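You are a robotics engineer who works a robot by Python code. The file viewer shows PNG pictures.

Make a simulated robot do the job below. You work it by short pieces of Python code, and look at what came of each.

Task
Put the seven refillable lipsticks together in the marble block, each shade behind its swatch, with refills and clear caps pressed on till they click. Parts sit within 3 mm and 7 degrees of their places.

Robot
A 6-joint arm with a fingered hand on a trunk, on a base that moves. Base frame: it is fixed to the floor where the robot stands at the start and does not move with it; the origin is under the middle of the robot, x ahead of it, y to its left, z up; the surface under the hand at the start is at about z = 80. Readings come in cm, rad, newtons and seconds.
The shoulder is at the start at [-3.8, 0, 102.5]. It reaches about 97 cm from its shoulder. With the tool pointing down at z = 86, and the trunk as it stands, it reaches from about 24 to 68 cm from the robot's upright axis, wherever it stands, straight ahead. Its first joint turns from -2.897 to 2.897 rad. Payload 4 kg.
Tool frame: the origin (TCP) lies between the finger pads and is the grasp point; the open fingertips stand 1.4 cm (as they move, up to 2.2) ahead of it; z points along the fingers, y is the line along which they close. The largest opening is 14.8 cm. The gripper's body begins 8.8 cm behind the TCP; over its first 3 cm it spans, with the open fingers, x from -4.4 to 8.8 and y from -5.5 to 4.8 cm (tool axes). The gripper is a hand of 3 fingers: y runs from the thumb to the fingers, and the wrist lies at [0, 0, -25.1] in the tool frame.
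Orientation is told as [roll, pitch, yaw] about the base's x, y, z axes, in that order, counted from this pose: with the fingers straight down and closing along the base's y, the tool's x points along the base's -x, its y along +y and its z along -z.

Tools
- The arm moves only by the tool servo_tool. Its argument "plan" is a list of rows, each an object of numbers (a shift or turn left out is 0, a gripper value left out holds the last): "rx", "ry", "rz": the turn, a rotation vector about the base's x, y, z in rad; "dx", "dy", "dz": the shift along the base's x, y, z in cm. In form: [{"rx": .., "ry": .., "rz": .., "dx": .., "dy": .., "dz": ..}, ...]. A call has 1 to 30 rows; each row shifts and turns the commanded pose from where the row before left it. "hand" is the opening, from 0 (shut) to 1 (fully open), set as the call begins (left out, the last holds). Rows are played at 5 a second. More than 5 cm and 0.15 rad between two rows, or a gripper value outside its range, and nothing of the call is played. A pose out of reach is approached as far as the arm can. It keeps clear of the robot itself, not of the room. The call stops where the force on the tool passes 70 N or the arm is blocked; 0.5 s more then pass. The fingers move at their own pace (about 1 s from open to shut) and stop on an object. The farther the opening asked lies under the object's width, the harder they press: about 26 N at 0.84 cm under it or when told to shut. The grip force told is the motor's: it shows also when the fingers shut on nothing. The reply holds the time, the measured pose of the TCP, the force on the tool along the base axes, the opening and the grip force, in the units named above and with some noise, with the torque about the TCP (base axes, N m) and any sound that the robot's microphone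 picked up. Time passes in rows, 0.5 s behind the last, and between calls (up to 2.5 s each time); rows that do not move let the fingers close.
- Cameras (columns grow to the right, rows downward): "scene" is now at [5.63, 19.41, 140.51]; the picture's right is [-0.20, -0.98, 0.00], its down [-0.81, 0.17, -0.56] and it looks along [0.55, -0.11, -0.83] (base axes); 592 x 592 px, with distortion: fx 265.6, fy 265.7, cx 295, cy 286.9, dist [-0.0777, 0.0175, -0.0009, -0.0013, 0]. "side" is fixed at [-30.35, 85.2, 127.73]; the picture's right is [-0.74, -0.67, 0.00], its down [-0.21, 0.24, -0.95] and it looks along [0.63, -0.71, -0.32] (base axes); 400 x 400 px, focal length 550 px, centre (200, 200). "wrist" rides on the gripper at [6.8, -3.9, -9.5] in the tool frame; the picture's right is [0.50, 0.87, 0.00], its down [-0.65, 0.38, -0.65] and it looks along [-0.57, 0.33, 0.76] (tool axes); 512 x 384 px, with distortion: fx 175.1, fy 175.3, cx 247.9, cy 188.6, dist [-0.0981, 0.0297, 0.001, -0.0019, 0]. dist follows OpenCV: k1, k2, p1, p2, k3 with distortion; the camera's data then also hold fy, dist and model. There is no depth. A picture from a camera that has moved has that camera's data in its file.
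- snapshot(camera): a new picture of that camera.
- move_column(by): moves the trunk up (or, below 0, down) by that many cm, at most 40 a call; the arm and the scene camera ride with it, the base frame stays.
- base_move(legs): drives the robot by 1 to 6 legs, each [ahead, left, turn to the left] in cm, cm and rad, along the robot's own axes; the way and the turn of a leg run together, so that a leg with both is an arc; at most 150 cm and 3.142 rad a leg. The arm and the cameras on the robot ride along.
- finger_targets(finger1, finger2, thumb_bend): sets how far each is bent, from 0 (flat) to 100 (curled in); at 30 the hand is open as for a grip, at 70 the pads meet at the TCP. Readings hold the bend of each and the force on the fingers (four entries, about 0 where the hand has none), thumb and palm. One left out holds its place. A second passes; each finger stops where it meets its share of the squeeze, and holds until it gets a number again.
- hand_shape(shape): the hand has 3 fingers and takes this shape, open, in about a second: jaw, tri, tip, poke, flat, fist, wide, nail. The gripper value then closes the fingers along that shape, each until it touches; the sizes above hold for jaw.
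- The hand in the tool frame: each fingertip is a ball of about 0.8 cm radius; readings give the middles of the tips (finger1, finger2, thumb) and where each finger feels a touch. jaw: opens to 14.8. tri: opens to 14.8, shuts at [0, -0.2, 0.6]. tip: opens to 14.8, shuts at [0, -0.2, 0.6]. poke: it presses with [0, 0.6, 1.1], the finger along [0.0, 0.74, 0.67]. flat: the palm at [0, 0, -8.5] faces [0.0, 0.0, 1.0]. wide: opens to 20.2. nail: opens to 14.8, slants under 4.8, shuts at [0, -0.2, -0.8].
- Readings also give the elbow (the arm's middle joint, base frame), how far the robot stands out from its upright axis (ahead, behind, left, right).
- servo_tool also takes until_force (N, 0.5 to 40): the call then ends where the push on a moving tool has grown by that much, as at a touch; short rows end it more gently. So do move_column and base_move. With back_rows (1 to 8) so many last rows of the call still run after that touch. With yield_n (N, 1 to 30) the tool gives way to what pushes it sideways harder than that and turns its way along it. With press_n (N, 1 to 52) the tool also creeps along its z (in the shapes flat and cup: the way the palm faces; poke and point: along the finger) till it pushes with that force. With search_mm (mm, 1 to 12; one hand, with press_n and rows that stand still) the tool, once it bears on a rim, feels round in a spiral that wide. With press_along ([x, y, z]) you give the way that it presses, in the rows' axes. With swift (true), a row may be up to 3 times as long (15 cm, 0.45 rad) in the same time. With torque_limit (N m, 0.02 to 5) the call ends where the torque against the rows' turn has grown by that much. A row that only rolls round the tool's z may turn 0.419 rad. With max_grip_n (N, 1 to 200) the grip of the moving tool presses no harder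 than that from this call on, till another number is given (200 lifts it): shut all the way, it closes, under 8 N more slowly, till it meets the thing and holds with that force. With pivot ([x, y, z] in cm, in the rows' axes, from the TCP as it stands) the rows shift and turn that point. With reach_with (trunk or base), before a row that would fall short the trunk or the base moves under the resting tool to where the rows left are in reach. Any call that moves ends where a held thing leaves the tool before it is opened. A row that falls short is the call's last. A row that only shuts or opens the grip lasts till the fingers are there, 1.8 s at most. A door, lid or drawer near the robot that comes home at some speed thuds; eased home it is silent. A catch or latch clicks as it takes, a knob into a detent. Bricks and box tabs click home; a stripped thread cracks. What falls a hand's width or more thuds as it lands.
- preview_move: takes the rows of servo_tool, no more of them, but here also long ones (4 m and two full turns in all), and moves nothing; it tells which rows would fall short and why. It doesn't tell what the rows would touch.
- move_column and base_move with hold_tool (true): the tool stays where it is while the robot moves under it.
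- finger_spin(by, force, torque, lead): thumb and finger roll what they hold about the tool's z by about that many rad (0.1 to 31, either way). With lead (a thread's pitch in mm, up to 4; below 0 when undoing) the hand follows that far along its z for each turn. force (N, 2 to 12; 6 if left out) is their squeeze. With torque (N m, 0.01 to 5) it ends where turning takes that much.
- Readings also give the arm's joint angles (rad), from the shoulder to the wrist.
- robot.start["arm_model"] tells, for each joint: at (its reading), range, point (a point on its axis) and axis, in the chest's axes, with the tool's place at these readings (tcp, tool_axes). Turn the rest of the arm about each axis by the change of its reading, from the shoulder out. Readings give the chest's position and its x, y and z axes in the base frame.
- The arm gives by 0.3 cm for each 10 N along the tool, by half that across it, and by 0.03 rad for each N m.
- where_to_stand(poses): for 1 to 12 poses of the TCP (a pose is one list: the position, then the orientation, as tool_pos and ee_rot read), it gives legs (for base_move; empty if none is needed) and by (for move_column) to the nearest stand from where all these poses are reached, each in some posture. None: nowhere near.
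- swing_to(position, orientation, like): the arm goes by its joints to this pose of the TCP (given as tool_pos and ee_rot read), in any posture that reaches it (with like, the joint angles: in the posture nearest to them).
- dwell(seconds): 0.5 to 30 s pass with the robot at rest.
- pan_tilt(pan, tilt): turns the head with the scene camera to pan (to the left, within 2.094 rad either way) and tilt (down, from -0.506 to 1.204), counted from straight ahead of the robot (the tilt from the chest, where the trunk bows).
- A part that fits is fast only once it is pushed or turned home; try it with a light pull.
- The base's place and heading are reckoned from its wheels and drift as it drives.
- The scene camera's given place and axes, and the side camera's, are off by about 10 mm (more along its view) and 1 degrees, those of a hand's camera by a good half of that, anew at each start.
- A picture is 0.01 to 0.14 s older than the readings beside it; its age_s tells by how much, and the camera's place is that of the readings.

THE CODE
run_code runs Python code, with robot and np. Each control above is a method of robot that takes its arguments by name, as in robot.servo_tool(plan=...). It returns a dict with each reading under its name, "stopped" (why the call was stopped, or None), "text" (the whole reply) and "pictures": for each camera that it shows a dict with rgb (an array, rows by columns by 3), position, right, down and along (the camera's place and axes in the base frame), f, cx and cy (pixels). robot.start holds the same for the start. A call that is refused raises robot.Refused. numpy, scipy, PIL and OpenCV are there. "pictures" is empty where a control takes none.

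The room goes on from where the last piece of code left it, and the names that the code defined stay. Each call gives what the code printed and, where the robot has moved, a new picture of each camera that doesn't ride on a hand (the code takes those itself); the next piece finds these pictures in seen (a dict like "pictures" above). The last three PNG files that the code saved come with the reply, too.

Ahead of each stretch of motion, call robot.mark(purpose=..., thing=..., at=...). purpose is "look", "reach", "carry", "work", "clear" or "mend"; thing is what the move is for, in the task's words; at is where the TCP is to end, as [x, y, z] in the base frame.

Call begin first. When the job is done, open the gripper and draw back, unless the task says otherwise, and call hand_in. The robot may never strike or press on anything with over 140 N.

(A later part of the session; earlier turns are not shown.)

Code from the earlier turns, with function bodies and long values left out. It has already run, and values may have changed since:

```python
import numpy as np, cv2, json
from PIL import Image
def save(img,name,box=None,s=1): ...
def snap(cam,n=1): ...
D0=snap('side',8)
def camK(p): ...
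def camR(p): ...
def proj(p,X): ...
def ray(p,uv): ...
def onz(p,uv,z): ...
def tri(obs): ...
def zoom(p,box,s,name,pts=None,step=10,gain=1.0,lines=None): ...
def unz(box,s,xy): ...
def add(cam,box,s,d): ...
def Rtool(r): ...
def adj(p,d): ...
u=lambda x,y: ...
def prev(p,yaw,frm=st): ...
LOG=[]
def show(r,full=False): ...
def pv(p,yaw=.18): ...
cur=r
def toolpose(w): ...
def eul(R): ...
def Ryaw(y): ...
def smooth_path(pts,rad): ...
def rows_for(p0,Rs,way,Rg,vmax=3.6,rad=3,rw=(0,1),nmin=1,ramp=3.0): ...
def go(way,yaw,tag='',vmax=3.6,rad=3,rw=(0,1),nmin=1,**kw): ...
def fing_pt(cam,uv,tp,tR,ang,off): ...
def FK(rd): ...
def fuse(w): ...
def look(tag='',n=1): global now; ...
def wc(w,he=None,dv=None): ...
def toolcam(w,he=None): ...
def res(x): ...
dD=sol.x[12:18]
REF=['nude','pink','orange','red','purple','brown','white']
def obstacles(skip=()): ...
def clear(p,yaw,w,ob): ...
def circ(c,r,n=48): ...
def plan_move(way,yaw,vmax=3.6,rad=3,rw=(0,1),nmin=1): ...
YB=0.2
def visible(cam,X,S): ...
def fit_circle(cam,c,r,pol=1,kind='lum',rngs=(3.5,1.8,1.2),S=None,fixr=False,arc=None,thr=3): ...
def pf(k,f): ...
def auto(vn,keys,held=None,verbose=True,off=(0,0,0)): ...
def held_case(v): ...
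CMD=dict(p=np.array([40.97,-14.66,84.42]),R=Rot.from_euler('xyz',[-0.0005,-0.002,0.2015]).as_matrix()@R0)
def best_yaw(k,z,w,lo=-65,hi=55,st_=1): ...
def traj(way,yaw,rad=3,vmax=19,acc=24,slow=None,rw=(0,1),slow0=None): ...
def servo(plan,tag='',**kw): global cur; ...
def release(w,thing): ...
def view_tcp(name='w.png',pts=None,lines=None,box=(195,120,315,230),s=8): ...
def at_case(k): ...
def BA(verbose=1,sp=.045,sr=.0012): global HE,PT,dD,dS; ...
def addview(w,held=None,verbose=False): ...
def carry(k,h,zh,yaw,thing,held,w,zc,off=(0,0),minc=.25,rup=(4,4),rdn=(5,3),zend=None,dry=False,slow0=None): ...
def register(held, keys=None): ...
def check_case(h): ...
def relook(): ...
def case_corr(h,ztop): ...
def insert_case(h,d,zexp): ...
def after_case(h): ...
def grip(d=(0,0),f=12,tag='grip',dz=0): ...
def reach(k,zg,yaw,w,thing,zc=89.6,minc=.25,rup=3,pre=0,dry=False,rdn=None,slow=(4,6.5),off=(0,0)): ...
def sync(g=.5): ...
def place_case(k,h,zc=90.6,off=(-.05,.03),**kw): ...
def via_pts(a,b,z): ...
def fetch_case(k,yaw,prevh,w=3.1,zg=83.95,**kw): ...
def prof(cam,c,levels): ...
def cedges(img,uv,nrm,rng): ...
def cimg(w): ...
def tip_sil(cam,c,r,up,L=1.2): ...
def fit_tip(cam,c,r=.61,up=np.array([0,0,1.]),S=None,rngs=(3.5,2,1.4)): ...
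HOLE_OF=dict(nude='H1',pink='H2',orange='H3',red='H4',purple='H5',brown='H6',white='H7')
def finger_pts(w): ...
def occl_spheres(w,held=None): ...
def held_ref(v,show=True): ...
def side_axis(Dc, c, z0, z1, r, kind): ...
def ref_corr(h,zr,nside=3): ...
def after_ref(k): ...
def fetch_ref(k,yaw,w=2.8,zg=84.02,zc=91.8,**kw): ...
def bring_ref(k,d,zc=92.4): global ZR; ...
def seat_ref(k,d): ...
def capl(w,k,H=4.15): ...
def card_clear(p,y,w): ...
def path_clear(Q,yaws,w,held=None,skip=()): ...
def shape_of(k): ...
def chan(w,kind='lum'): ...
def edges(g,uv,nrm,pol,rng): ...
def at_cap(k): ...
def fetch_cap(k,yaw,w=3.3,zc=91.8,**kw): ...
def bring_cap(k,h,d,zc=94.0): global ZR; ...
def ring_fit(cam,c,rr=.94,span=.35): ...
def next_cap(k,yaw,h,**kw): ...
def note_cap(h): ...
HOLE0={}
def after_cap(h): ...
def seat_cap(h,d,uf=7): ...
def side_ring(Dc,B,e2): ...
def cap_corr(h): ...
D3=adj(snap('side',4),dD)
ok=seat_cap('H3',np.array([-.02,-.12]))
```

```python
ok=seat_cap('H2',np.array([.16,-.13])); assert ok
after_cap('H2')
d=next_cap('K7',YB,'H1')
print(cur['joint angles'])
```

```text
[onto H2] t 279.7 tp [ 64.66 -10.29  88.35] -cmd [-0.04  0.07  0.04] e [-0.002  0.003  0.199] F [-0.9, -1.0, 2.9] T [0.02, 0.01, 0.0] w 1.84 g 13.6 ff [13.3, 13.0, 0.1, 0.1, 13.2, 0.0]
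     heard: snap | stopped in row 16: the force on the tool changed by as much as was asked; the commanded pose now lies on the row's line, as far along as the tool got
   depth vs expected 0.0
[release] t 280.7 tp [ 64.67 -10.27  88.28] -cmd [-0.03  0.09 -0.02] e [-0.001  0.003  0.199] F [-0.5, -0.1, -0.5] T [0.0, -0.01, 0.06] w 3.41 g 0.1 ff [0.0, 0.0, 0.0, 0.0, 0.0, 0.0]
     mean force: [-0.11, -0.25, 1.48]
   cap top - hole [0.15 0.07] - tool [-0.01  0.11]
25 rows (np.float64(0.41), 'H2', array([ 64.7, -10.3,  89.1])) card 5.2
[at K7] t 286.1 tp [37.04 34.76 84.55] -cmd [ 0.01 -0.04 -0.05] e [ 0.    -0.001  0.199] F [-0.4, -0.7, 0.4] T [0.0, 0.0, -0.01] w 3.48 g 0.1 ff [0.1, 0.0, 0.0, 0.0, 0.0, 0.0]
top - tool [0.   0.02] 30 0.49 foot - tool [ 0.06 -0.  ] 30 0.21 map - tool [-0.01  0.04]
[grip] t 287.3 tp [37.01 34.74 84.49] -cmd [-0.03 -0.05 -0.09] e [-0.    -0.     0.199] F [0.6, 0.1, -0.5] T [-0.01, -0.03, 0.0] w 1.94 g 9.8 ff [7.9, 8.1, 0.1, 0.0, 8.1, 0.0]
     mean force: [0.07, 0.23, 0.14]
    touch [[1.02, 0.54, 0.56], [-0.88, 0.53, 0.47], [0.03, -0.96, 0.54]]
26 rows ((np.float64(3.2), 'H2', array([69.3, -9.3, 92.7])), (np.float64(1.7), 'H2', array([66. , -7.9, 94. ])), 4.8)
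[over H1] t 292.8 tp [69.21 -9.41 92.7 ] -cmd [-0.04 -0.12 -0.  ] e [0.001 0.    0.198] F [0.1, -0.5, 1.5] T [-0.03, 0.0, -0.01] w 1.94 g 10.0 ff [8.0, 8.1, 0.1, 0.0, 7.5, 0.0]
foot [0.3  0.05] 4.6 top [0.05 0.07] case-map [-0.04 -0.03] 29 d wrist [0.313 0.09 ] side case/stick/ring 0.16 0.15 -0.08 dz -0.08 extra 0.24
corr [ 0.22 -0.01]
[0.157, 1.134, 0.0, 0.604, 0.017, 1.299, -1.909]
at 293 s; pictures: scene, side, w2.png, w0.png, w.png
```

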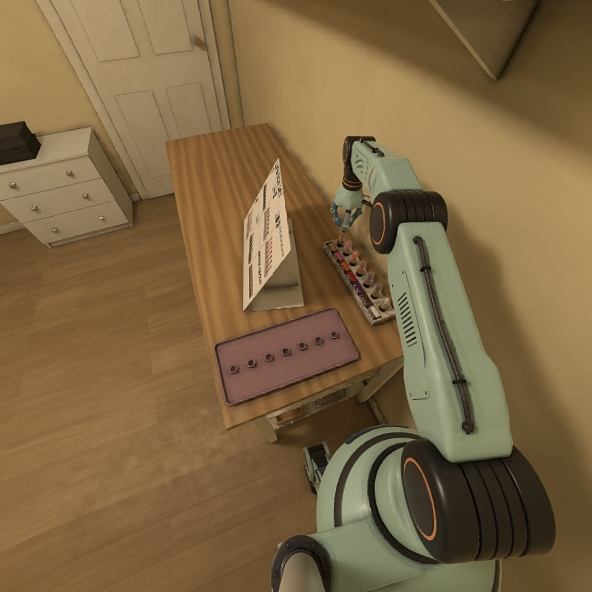

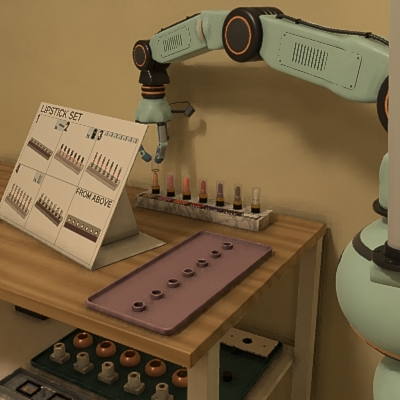

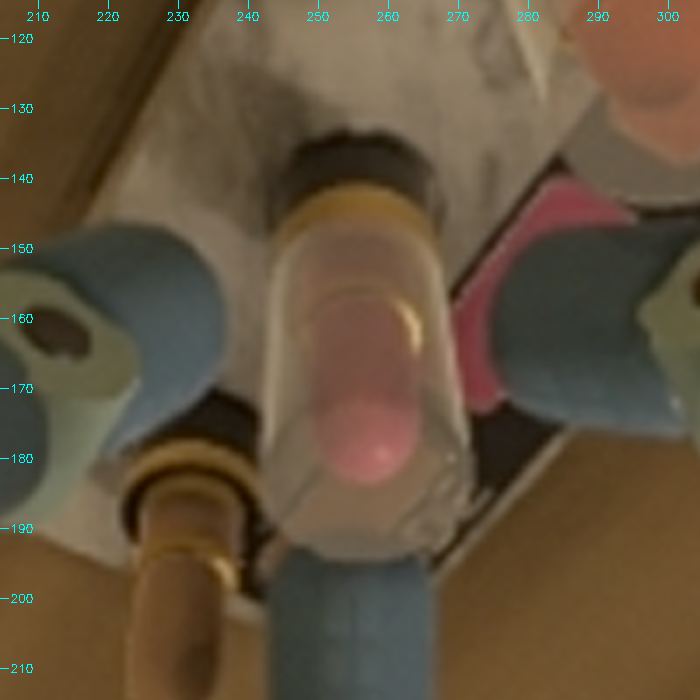

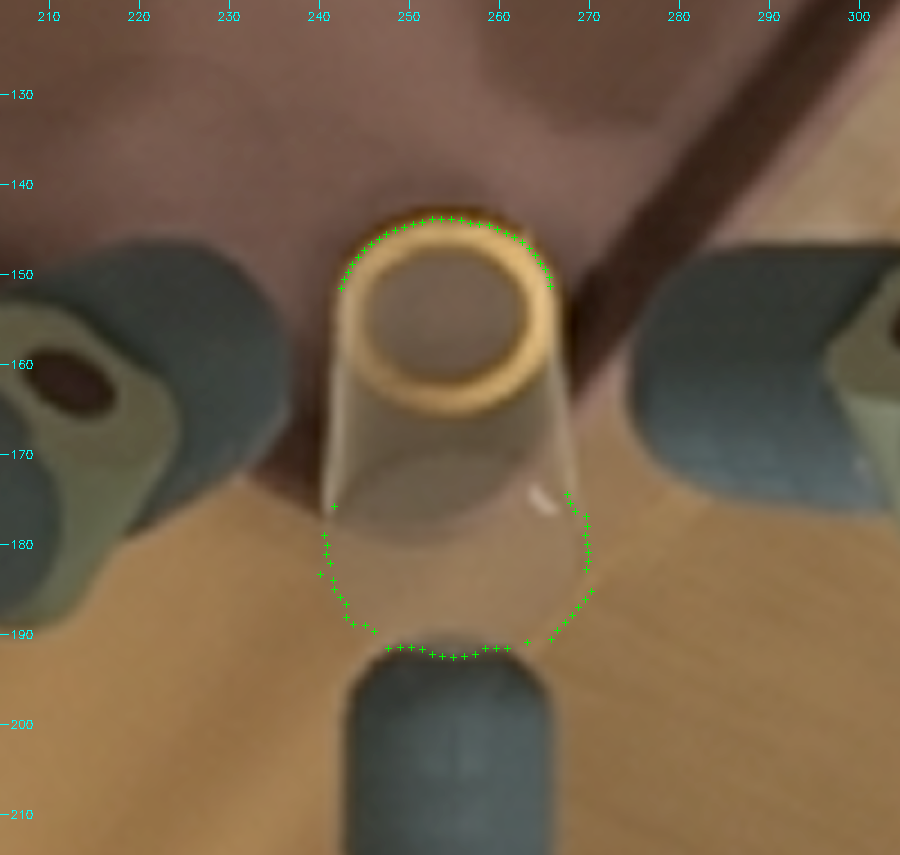

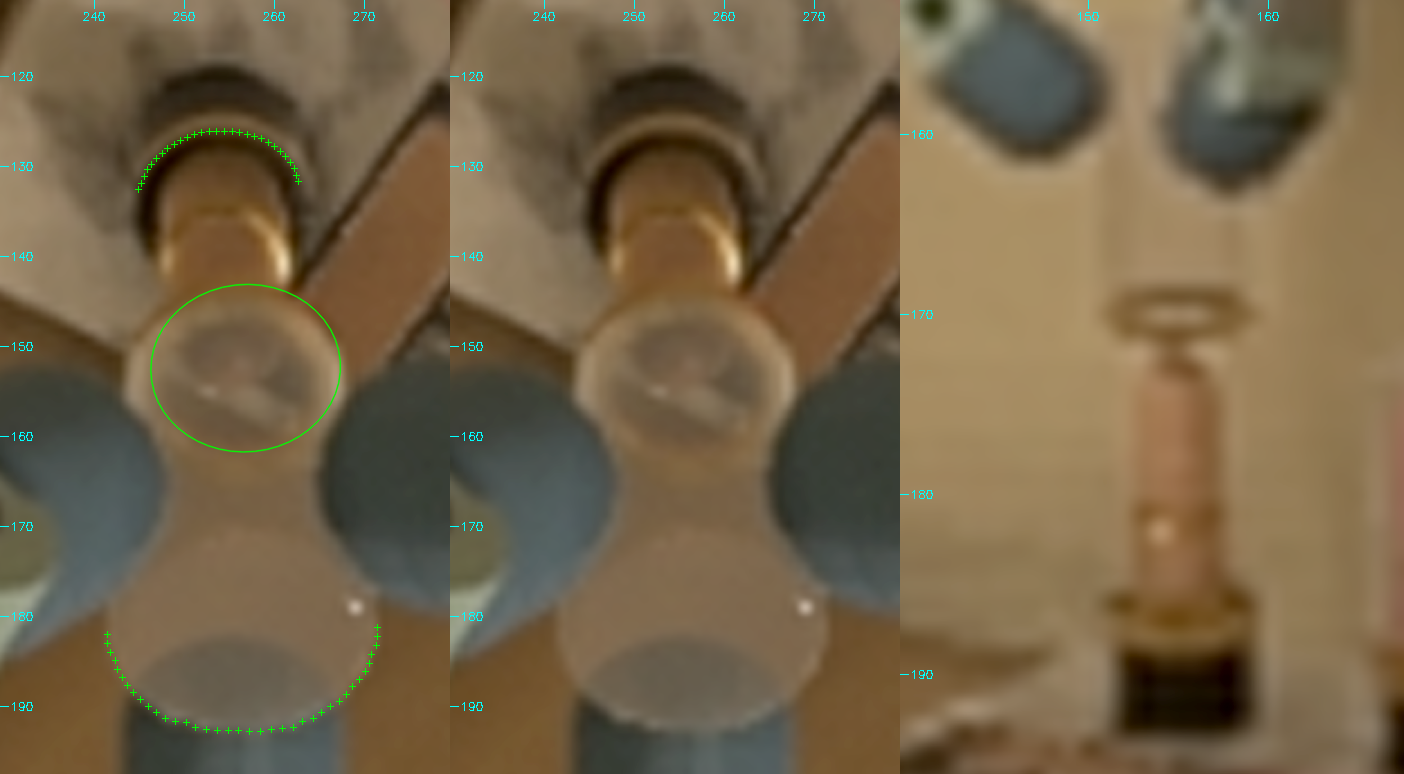

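```python
ok=seat_cap('H1',np.array([.10,-.07])); print(ok); assert ok
after_cap('H1')
D3=adj(snap('side',6),dD); zoom(D3,(135,155,280,235),9,'d.png',gain=1.3)
```

```text
[onto H1] t 296.3 tp [69.3  -9.4  88.44] -cmd [-0.04  0.01  0.03] e [ 0.    -0.001  0.199] F [0.1, -0.1, 2.0] T [0.0, -0.01, -0.01] w 1.95 g 14.7 ff [11.6, 12.2, 0.1, 0.1, 11.5, 0.0]
     heard: snap | stopped in row 15: the force on the tool changed by as much as was asked; the commanded pose now lies on the row's line, as far along as the tool got
   depth vs expected 0.07
True
[release] t 297.5 tp [69.33 -9.39 88.4 ] -cmd [-0.01  0.01 -0.01] e [ 0.    -0.001  0.198] F [0.7, 0.2, -0.6] T [0.02, 0.0, 0.0] w 3.29 g 0.0 ff [0.0, 0.0, 0.0, 0.0, 0.1, 0.0]
     mean force: [0.16, -0.1, 1.09]
   cap top - hole [0.13 0.14] - tool [0.03 0.2 ]
at 297 s; pictures: scene, side, w2.png, d.png
```

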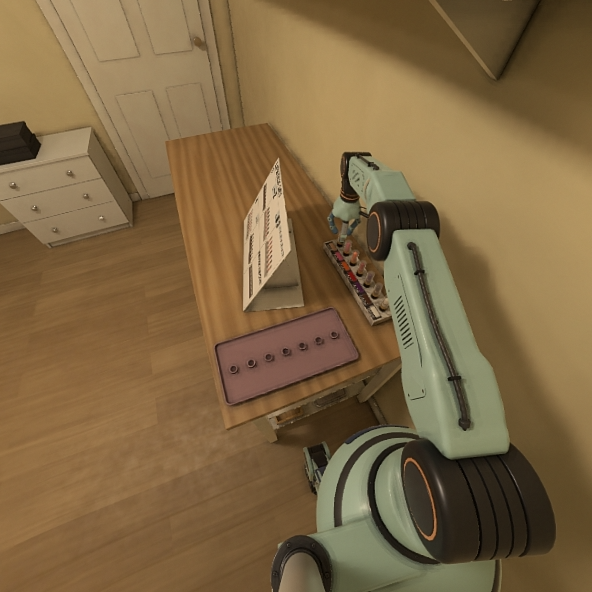

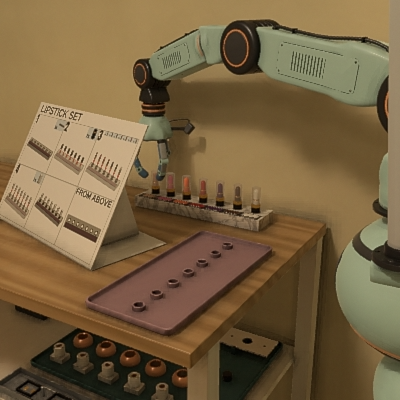

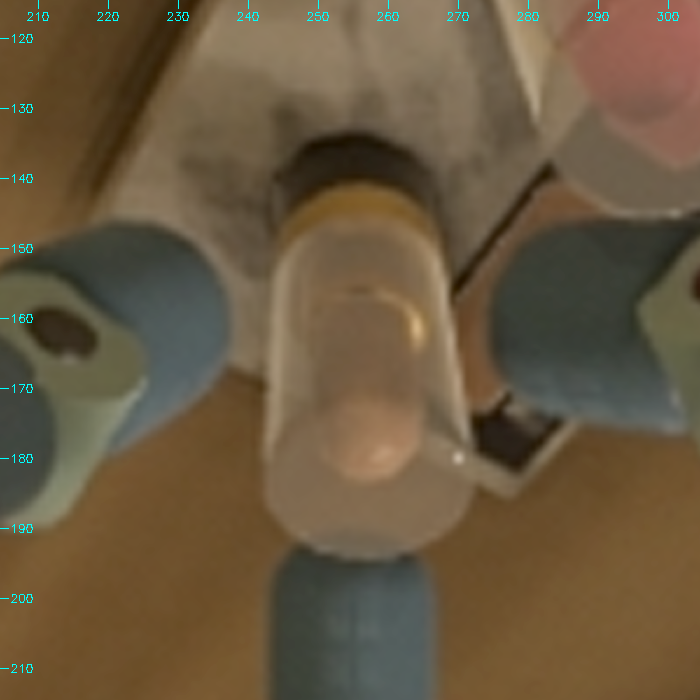

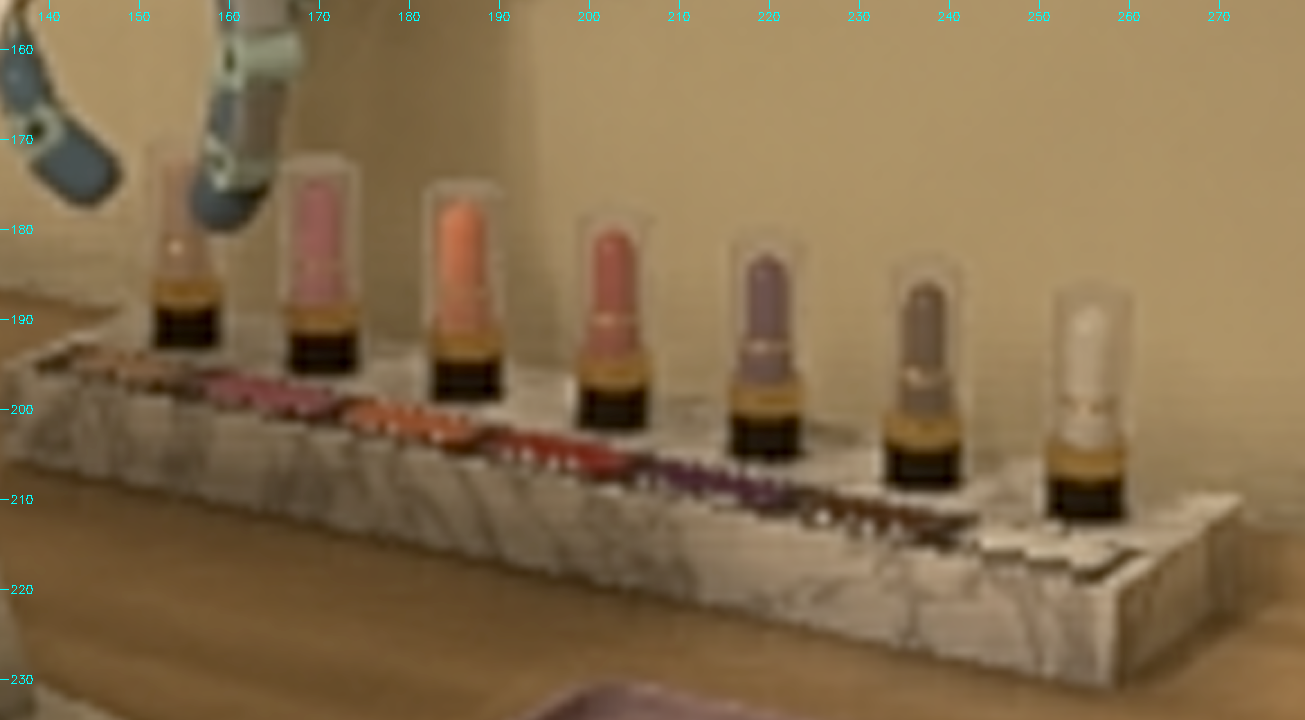

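```python
p0=CMD['p']
rows,Q,yw=traj([[p0[0],p0[1],94.5],[50,-6.5,99]],YB,rad=[(3.5,5)])
print(len(rows),path_clear(Q,yw,3.3),robot.preview_move(plan=rows)['text'].split('\n')[0])
robot.mark(purpose='clear',thing='lipsticks',at=[35.0,1.0,103.0])
r=servo(rows,'back1'); VB1=now
rows,Q,yw=traj([[35,1,103]],YB)
r=servo(rows,'back2',hand=1.0); VB2=now
zoom(VB1,(130,20,400,290),4.5,'w.png',gain=1.3)
zoom(VB2,(20,20,260,260),5,'w2.png',gain=1.3)
D6=adj(snap('side',8),dD); zoom(D6,(130,160,280,235),9,'d.png',gain=1.3)
```

```text
12 ((np.float64(0.41), 'H1', array([69.3, -9.4, 88.9])), (9, '', None), 13.5) every row is in reach
[back1] t 300.3 tp [49.92 -6.56 98.94] -cmd [-0.08 -0.06 -0.06] e [-0.    -0.001  0.197] F [-0.5, 0.9, 0.5] T [-0.01, 0.0, -0.02] w 3.29 g 0.1 ff [0.0, 0.1, 0.0, 0.1, 0.1, 0.0]
[back2] t 302.6 tp [ 34.94   1.   102.94] -cmd [-0.06  0.   -0.06] e [-0.001 -0.003  0.208] F [-0.9, 0.2, -0.3] T [0.01, -0.02, -0.01] w 14.69 g 0.2 ff [0.0, 0.0, 0.1, 0.1, 0.1, 0.1]
at 303 s; pictures: scene, side, w.png, w2.png, d.png
```

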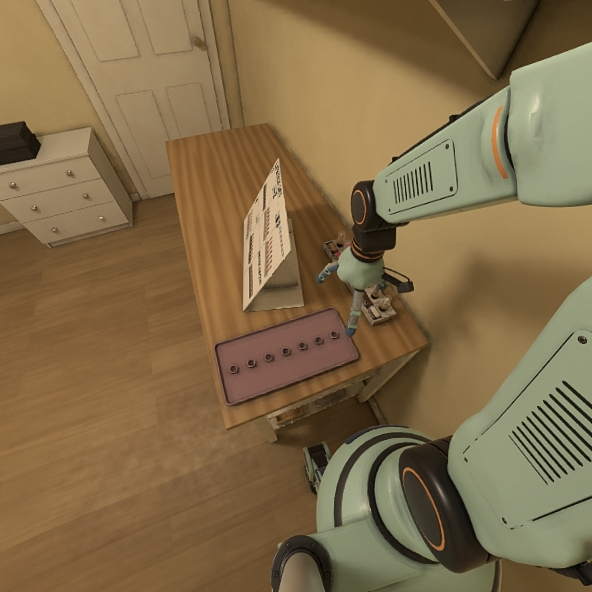

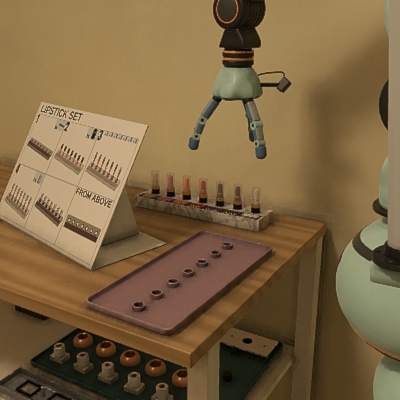

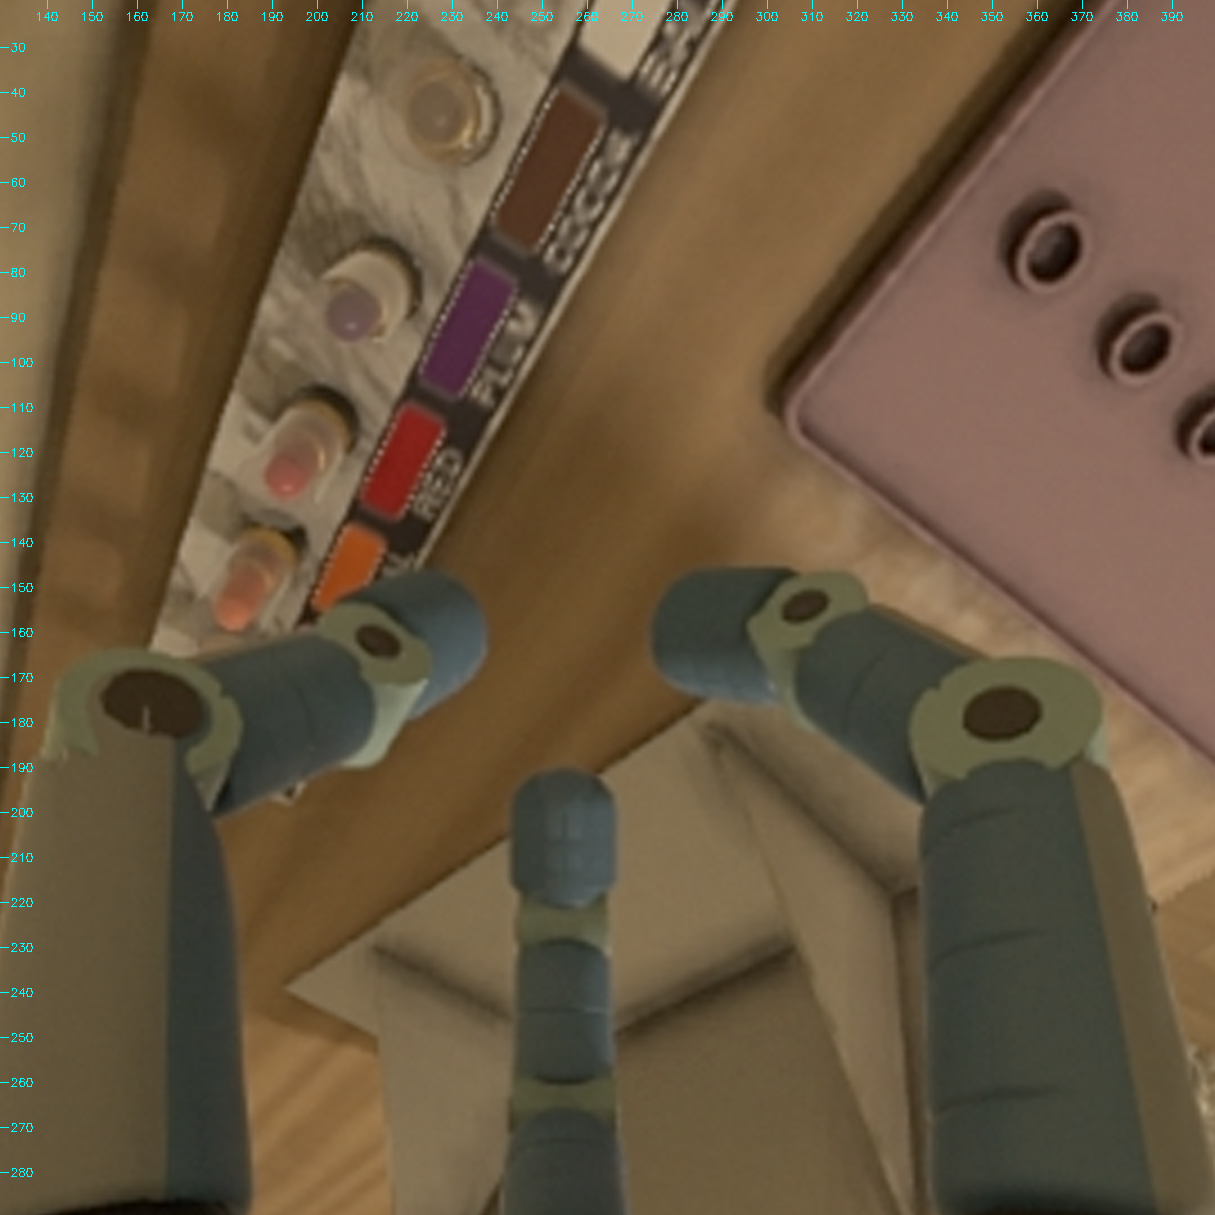

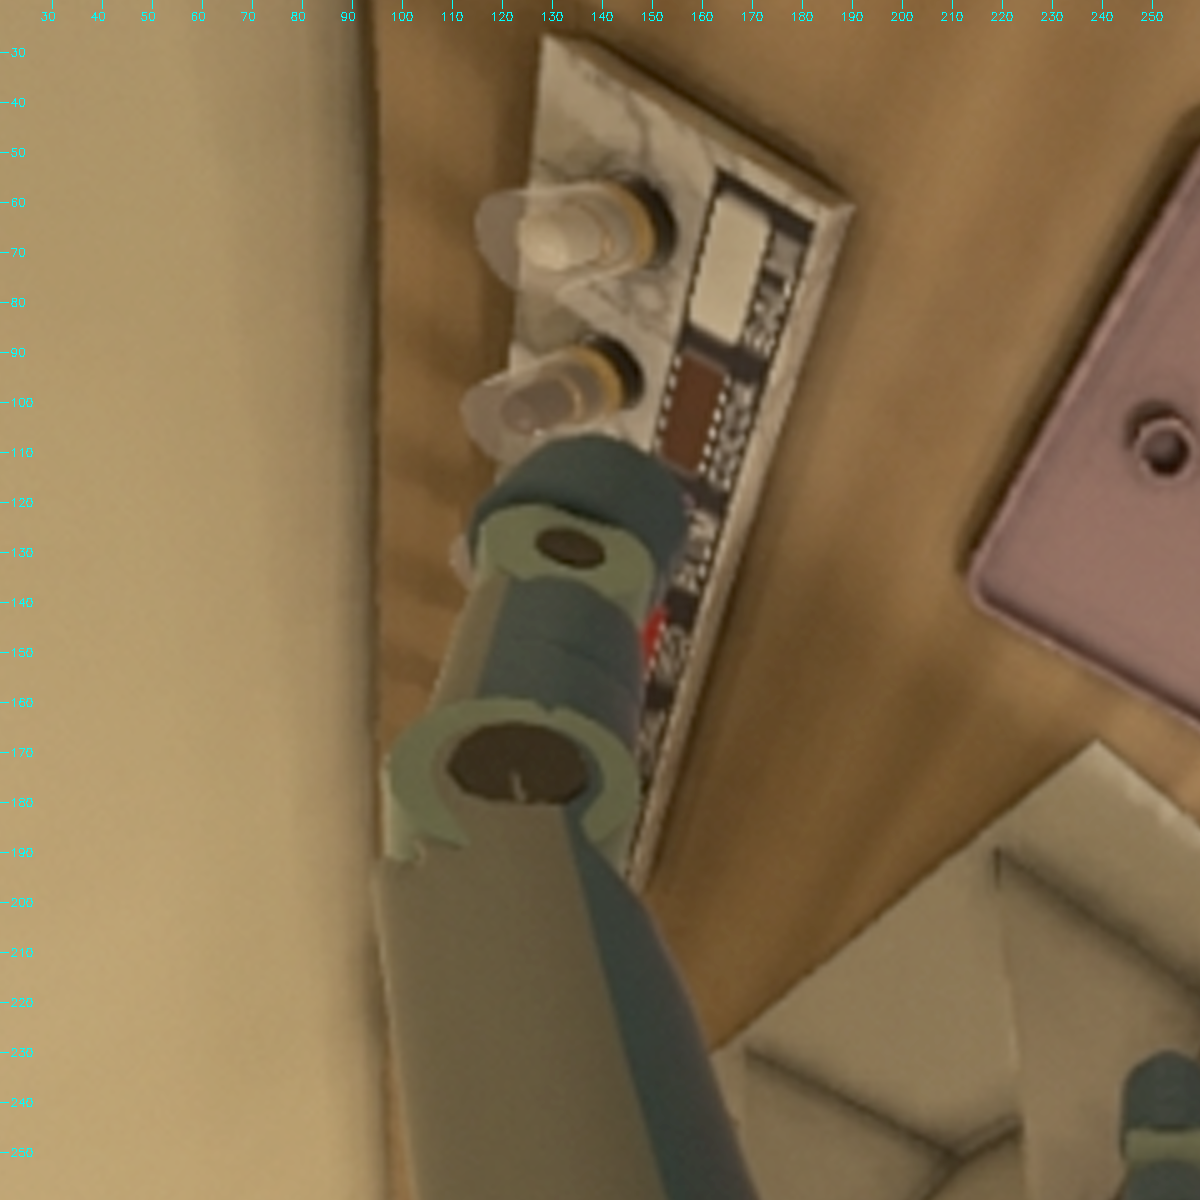

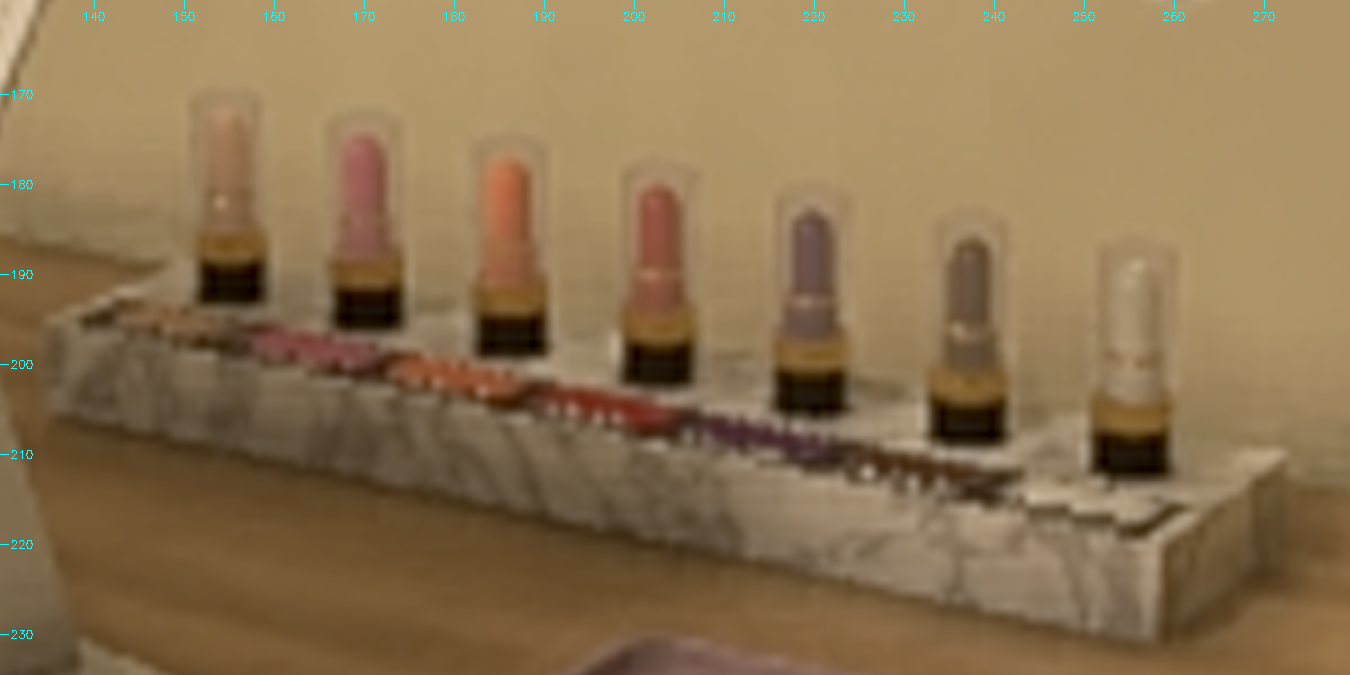

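```python
img=cimg(D6); L=[]
for k in REF:
    h=HOLE_OF[k]; c=HOLE0[h]
    oc,rc,e2=side_axis(D6,c,82.7,83.6,1.0,0); ob,rb,_=side_axis(D6,c,86.2,87.2,.6,0)
    zs=[]
    for z,dxy,pol in ((87.95,np.zeros(2),0),(83.7,-np.array([-e2[1],e2[0]])*np.sign(np.array([-e2[1],e2[0]])@(c-D6['position'])[:2]),0)):
        X=np.array([[c[0]+dxy[0]+a*e2[0],c[1]+dxy[1]+a*e2[1],z] for a in (-.15,0,.15)]); uv=proj(D6,X); du=proj(D6,X+[0,0,.01])-uv; sc=np.linalg.norm(du,axis=1); nr=du/sc[:,None]
        e,s_=cedges(img,uv,nr,1.4); zs.append(z+np.median(np.sum((e-uv)*nr,1)/sc*.01))
    print(k,h,'case off %.2f  stick off %.2f  lean %.1f deg  tip z %.2f  band z %.2f'%(oc,ob,np.rad2deg((ob-oc)/3.55),zs[0],zs[1]))
w=wc(VB1)
for h in ('H6','H5','H4','H3'):
    f=fit_tip(w,[*HOLE0[h][:2],87.38],.6,rngs=(3,2,1.4)) if h!='H6' else fit_circle(w,[*HOLE0[h][:2],85.5],.7,0,'col')
    if f: print(h,'seen from above, stick - hole',(f['c']-HOLE0[h])[:2].round(2),f['n'])
a=zoom(D0,(0,90,290,345),2.4,None,step=0); b=zoom(D6,(0,90,290,345),2.4,None,step=0)
df=np.clip(np.abs(a.astype(int)-b.astype(int))*3,0,255).astype(np.uint8); Image.fromarray(np.hstack([b,df])).save('d.png')
print([ (r_['time'],[l for l in r_['text'].split('\n') if l.startswith('heard')]) for r_ in LOG if 'heard' in r_['text']])
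print('max force seen',max(np.linalg.norm(r_['contact_force']) for r_ in LOG))
```

```text
nude H1 case off 0.14  stick off 0.17  lean 0.4 deg  tip z 87.63  band z 83.70
pink H2 case off 0.08  stick off 0.03  lean -0.8 deg  tip z 87.97  band z 83.74
orange H3 case off 0.10  stick off 0.04  lean -1.0 deg  tip z 87.90  band z 83.74
red H4 case off 0.06  stick off 0.15  lean 1.4 deg  tip z 87.91  band z 83.73
purple H5 case off 0.04  stick off 0.11  lean 1.2 deg  tip z 87.94  band z 83.78
brown H6 case off 0.02  stick off -0.04  lean -1.0 deg  tip z 87.97  band z 83.68
white H7 case off -0.00  stick off 0.05  lean 0.8 deg  tip z 88.15  band z 83.73
H6 seen from above, stick - hole [-0.03 -0.03] 37
H5 seen from above, stick - hole [-0.13 -0.06] 24
H4 seen from above, stick - hole [-0.06 -0.2 ] 30
H3 seen from above, stick - hole [-0.07 -0.06] 33
[(108.7, ['heard: snap']), (124.5, ['heard: snap']), (137.6, ['heard: snap']), (151.1, ['heard: snap']), (165.7, ['heard: snap']), (181.1, ['heard: snap']), (196.7, ['heard: snap']), (209.6, ['heard: snap']), (222.0, ['heard: snap']), (234.9, ['heard: snap']), (248.6, ['heard: snap']), (263.1, ['heard: snap']), (279.7, ['heard: snap']), (296.3, ['heard: snap'])]
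max force seen 6.25939294181153
at 303 s; pictures: d.png
```

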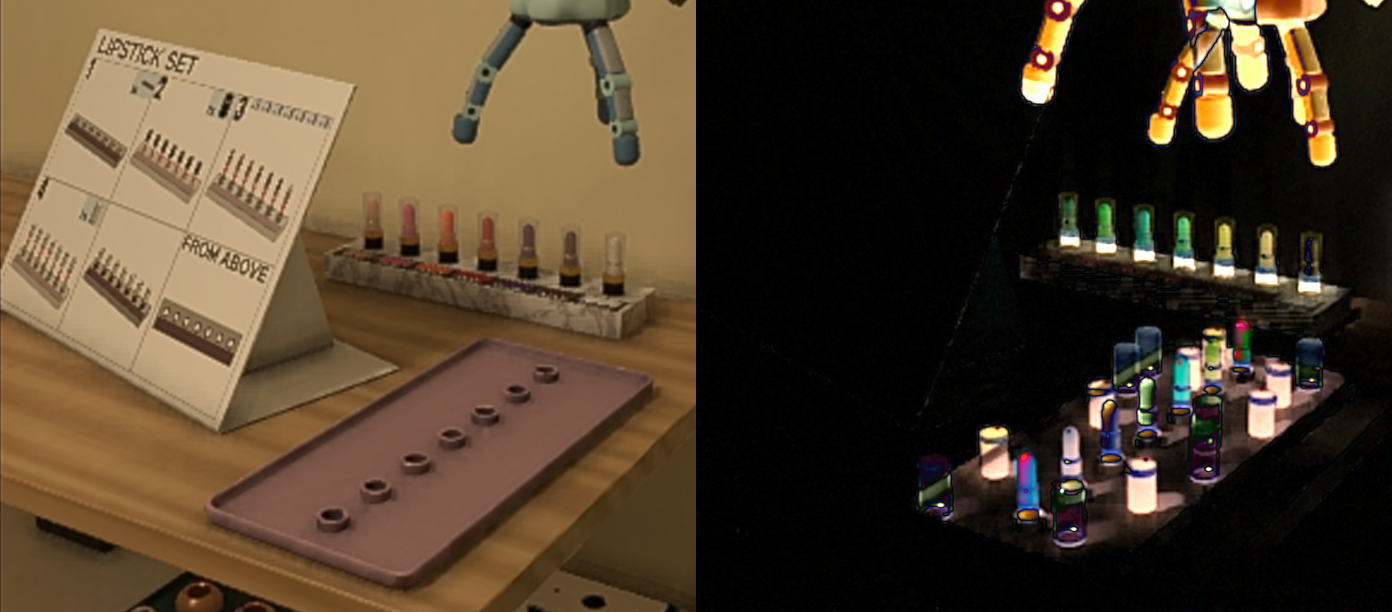

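Request:
hand_in()

```text
Handed in.
```

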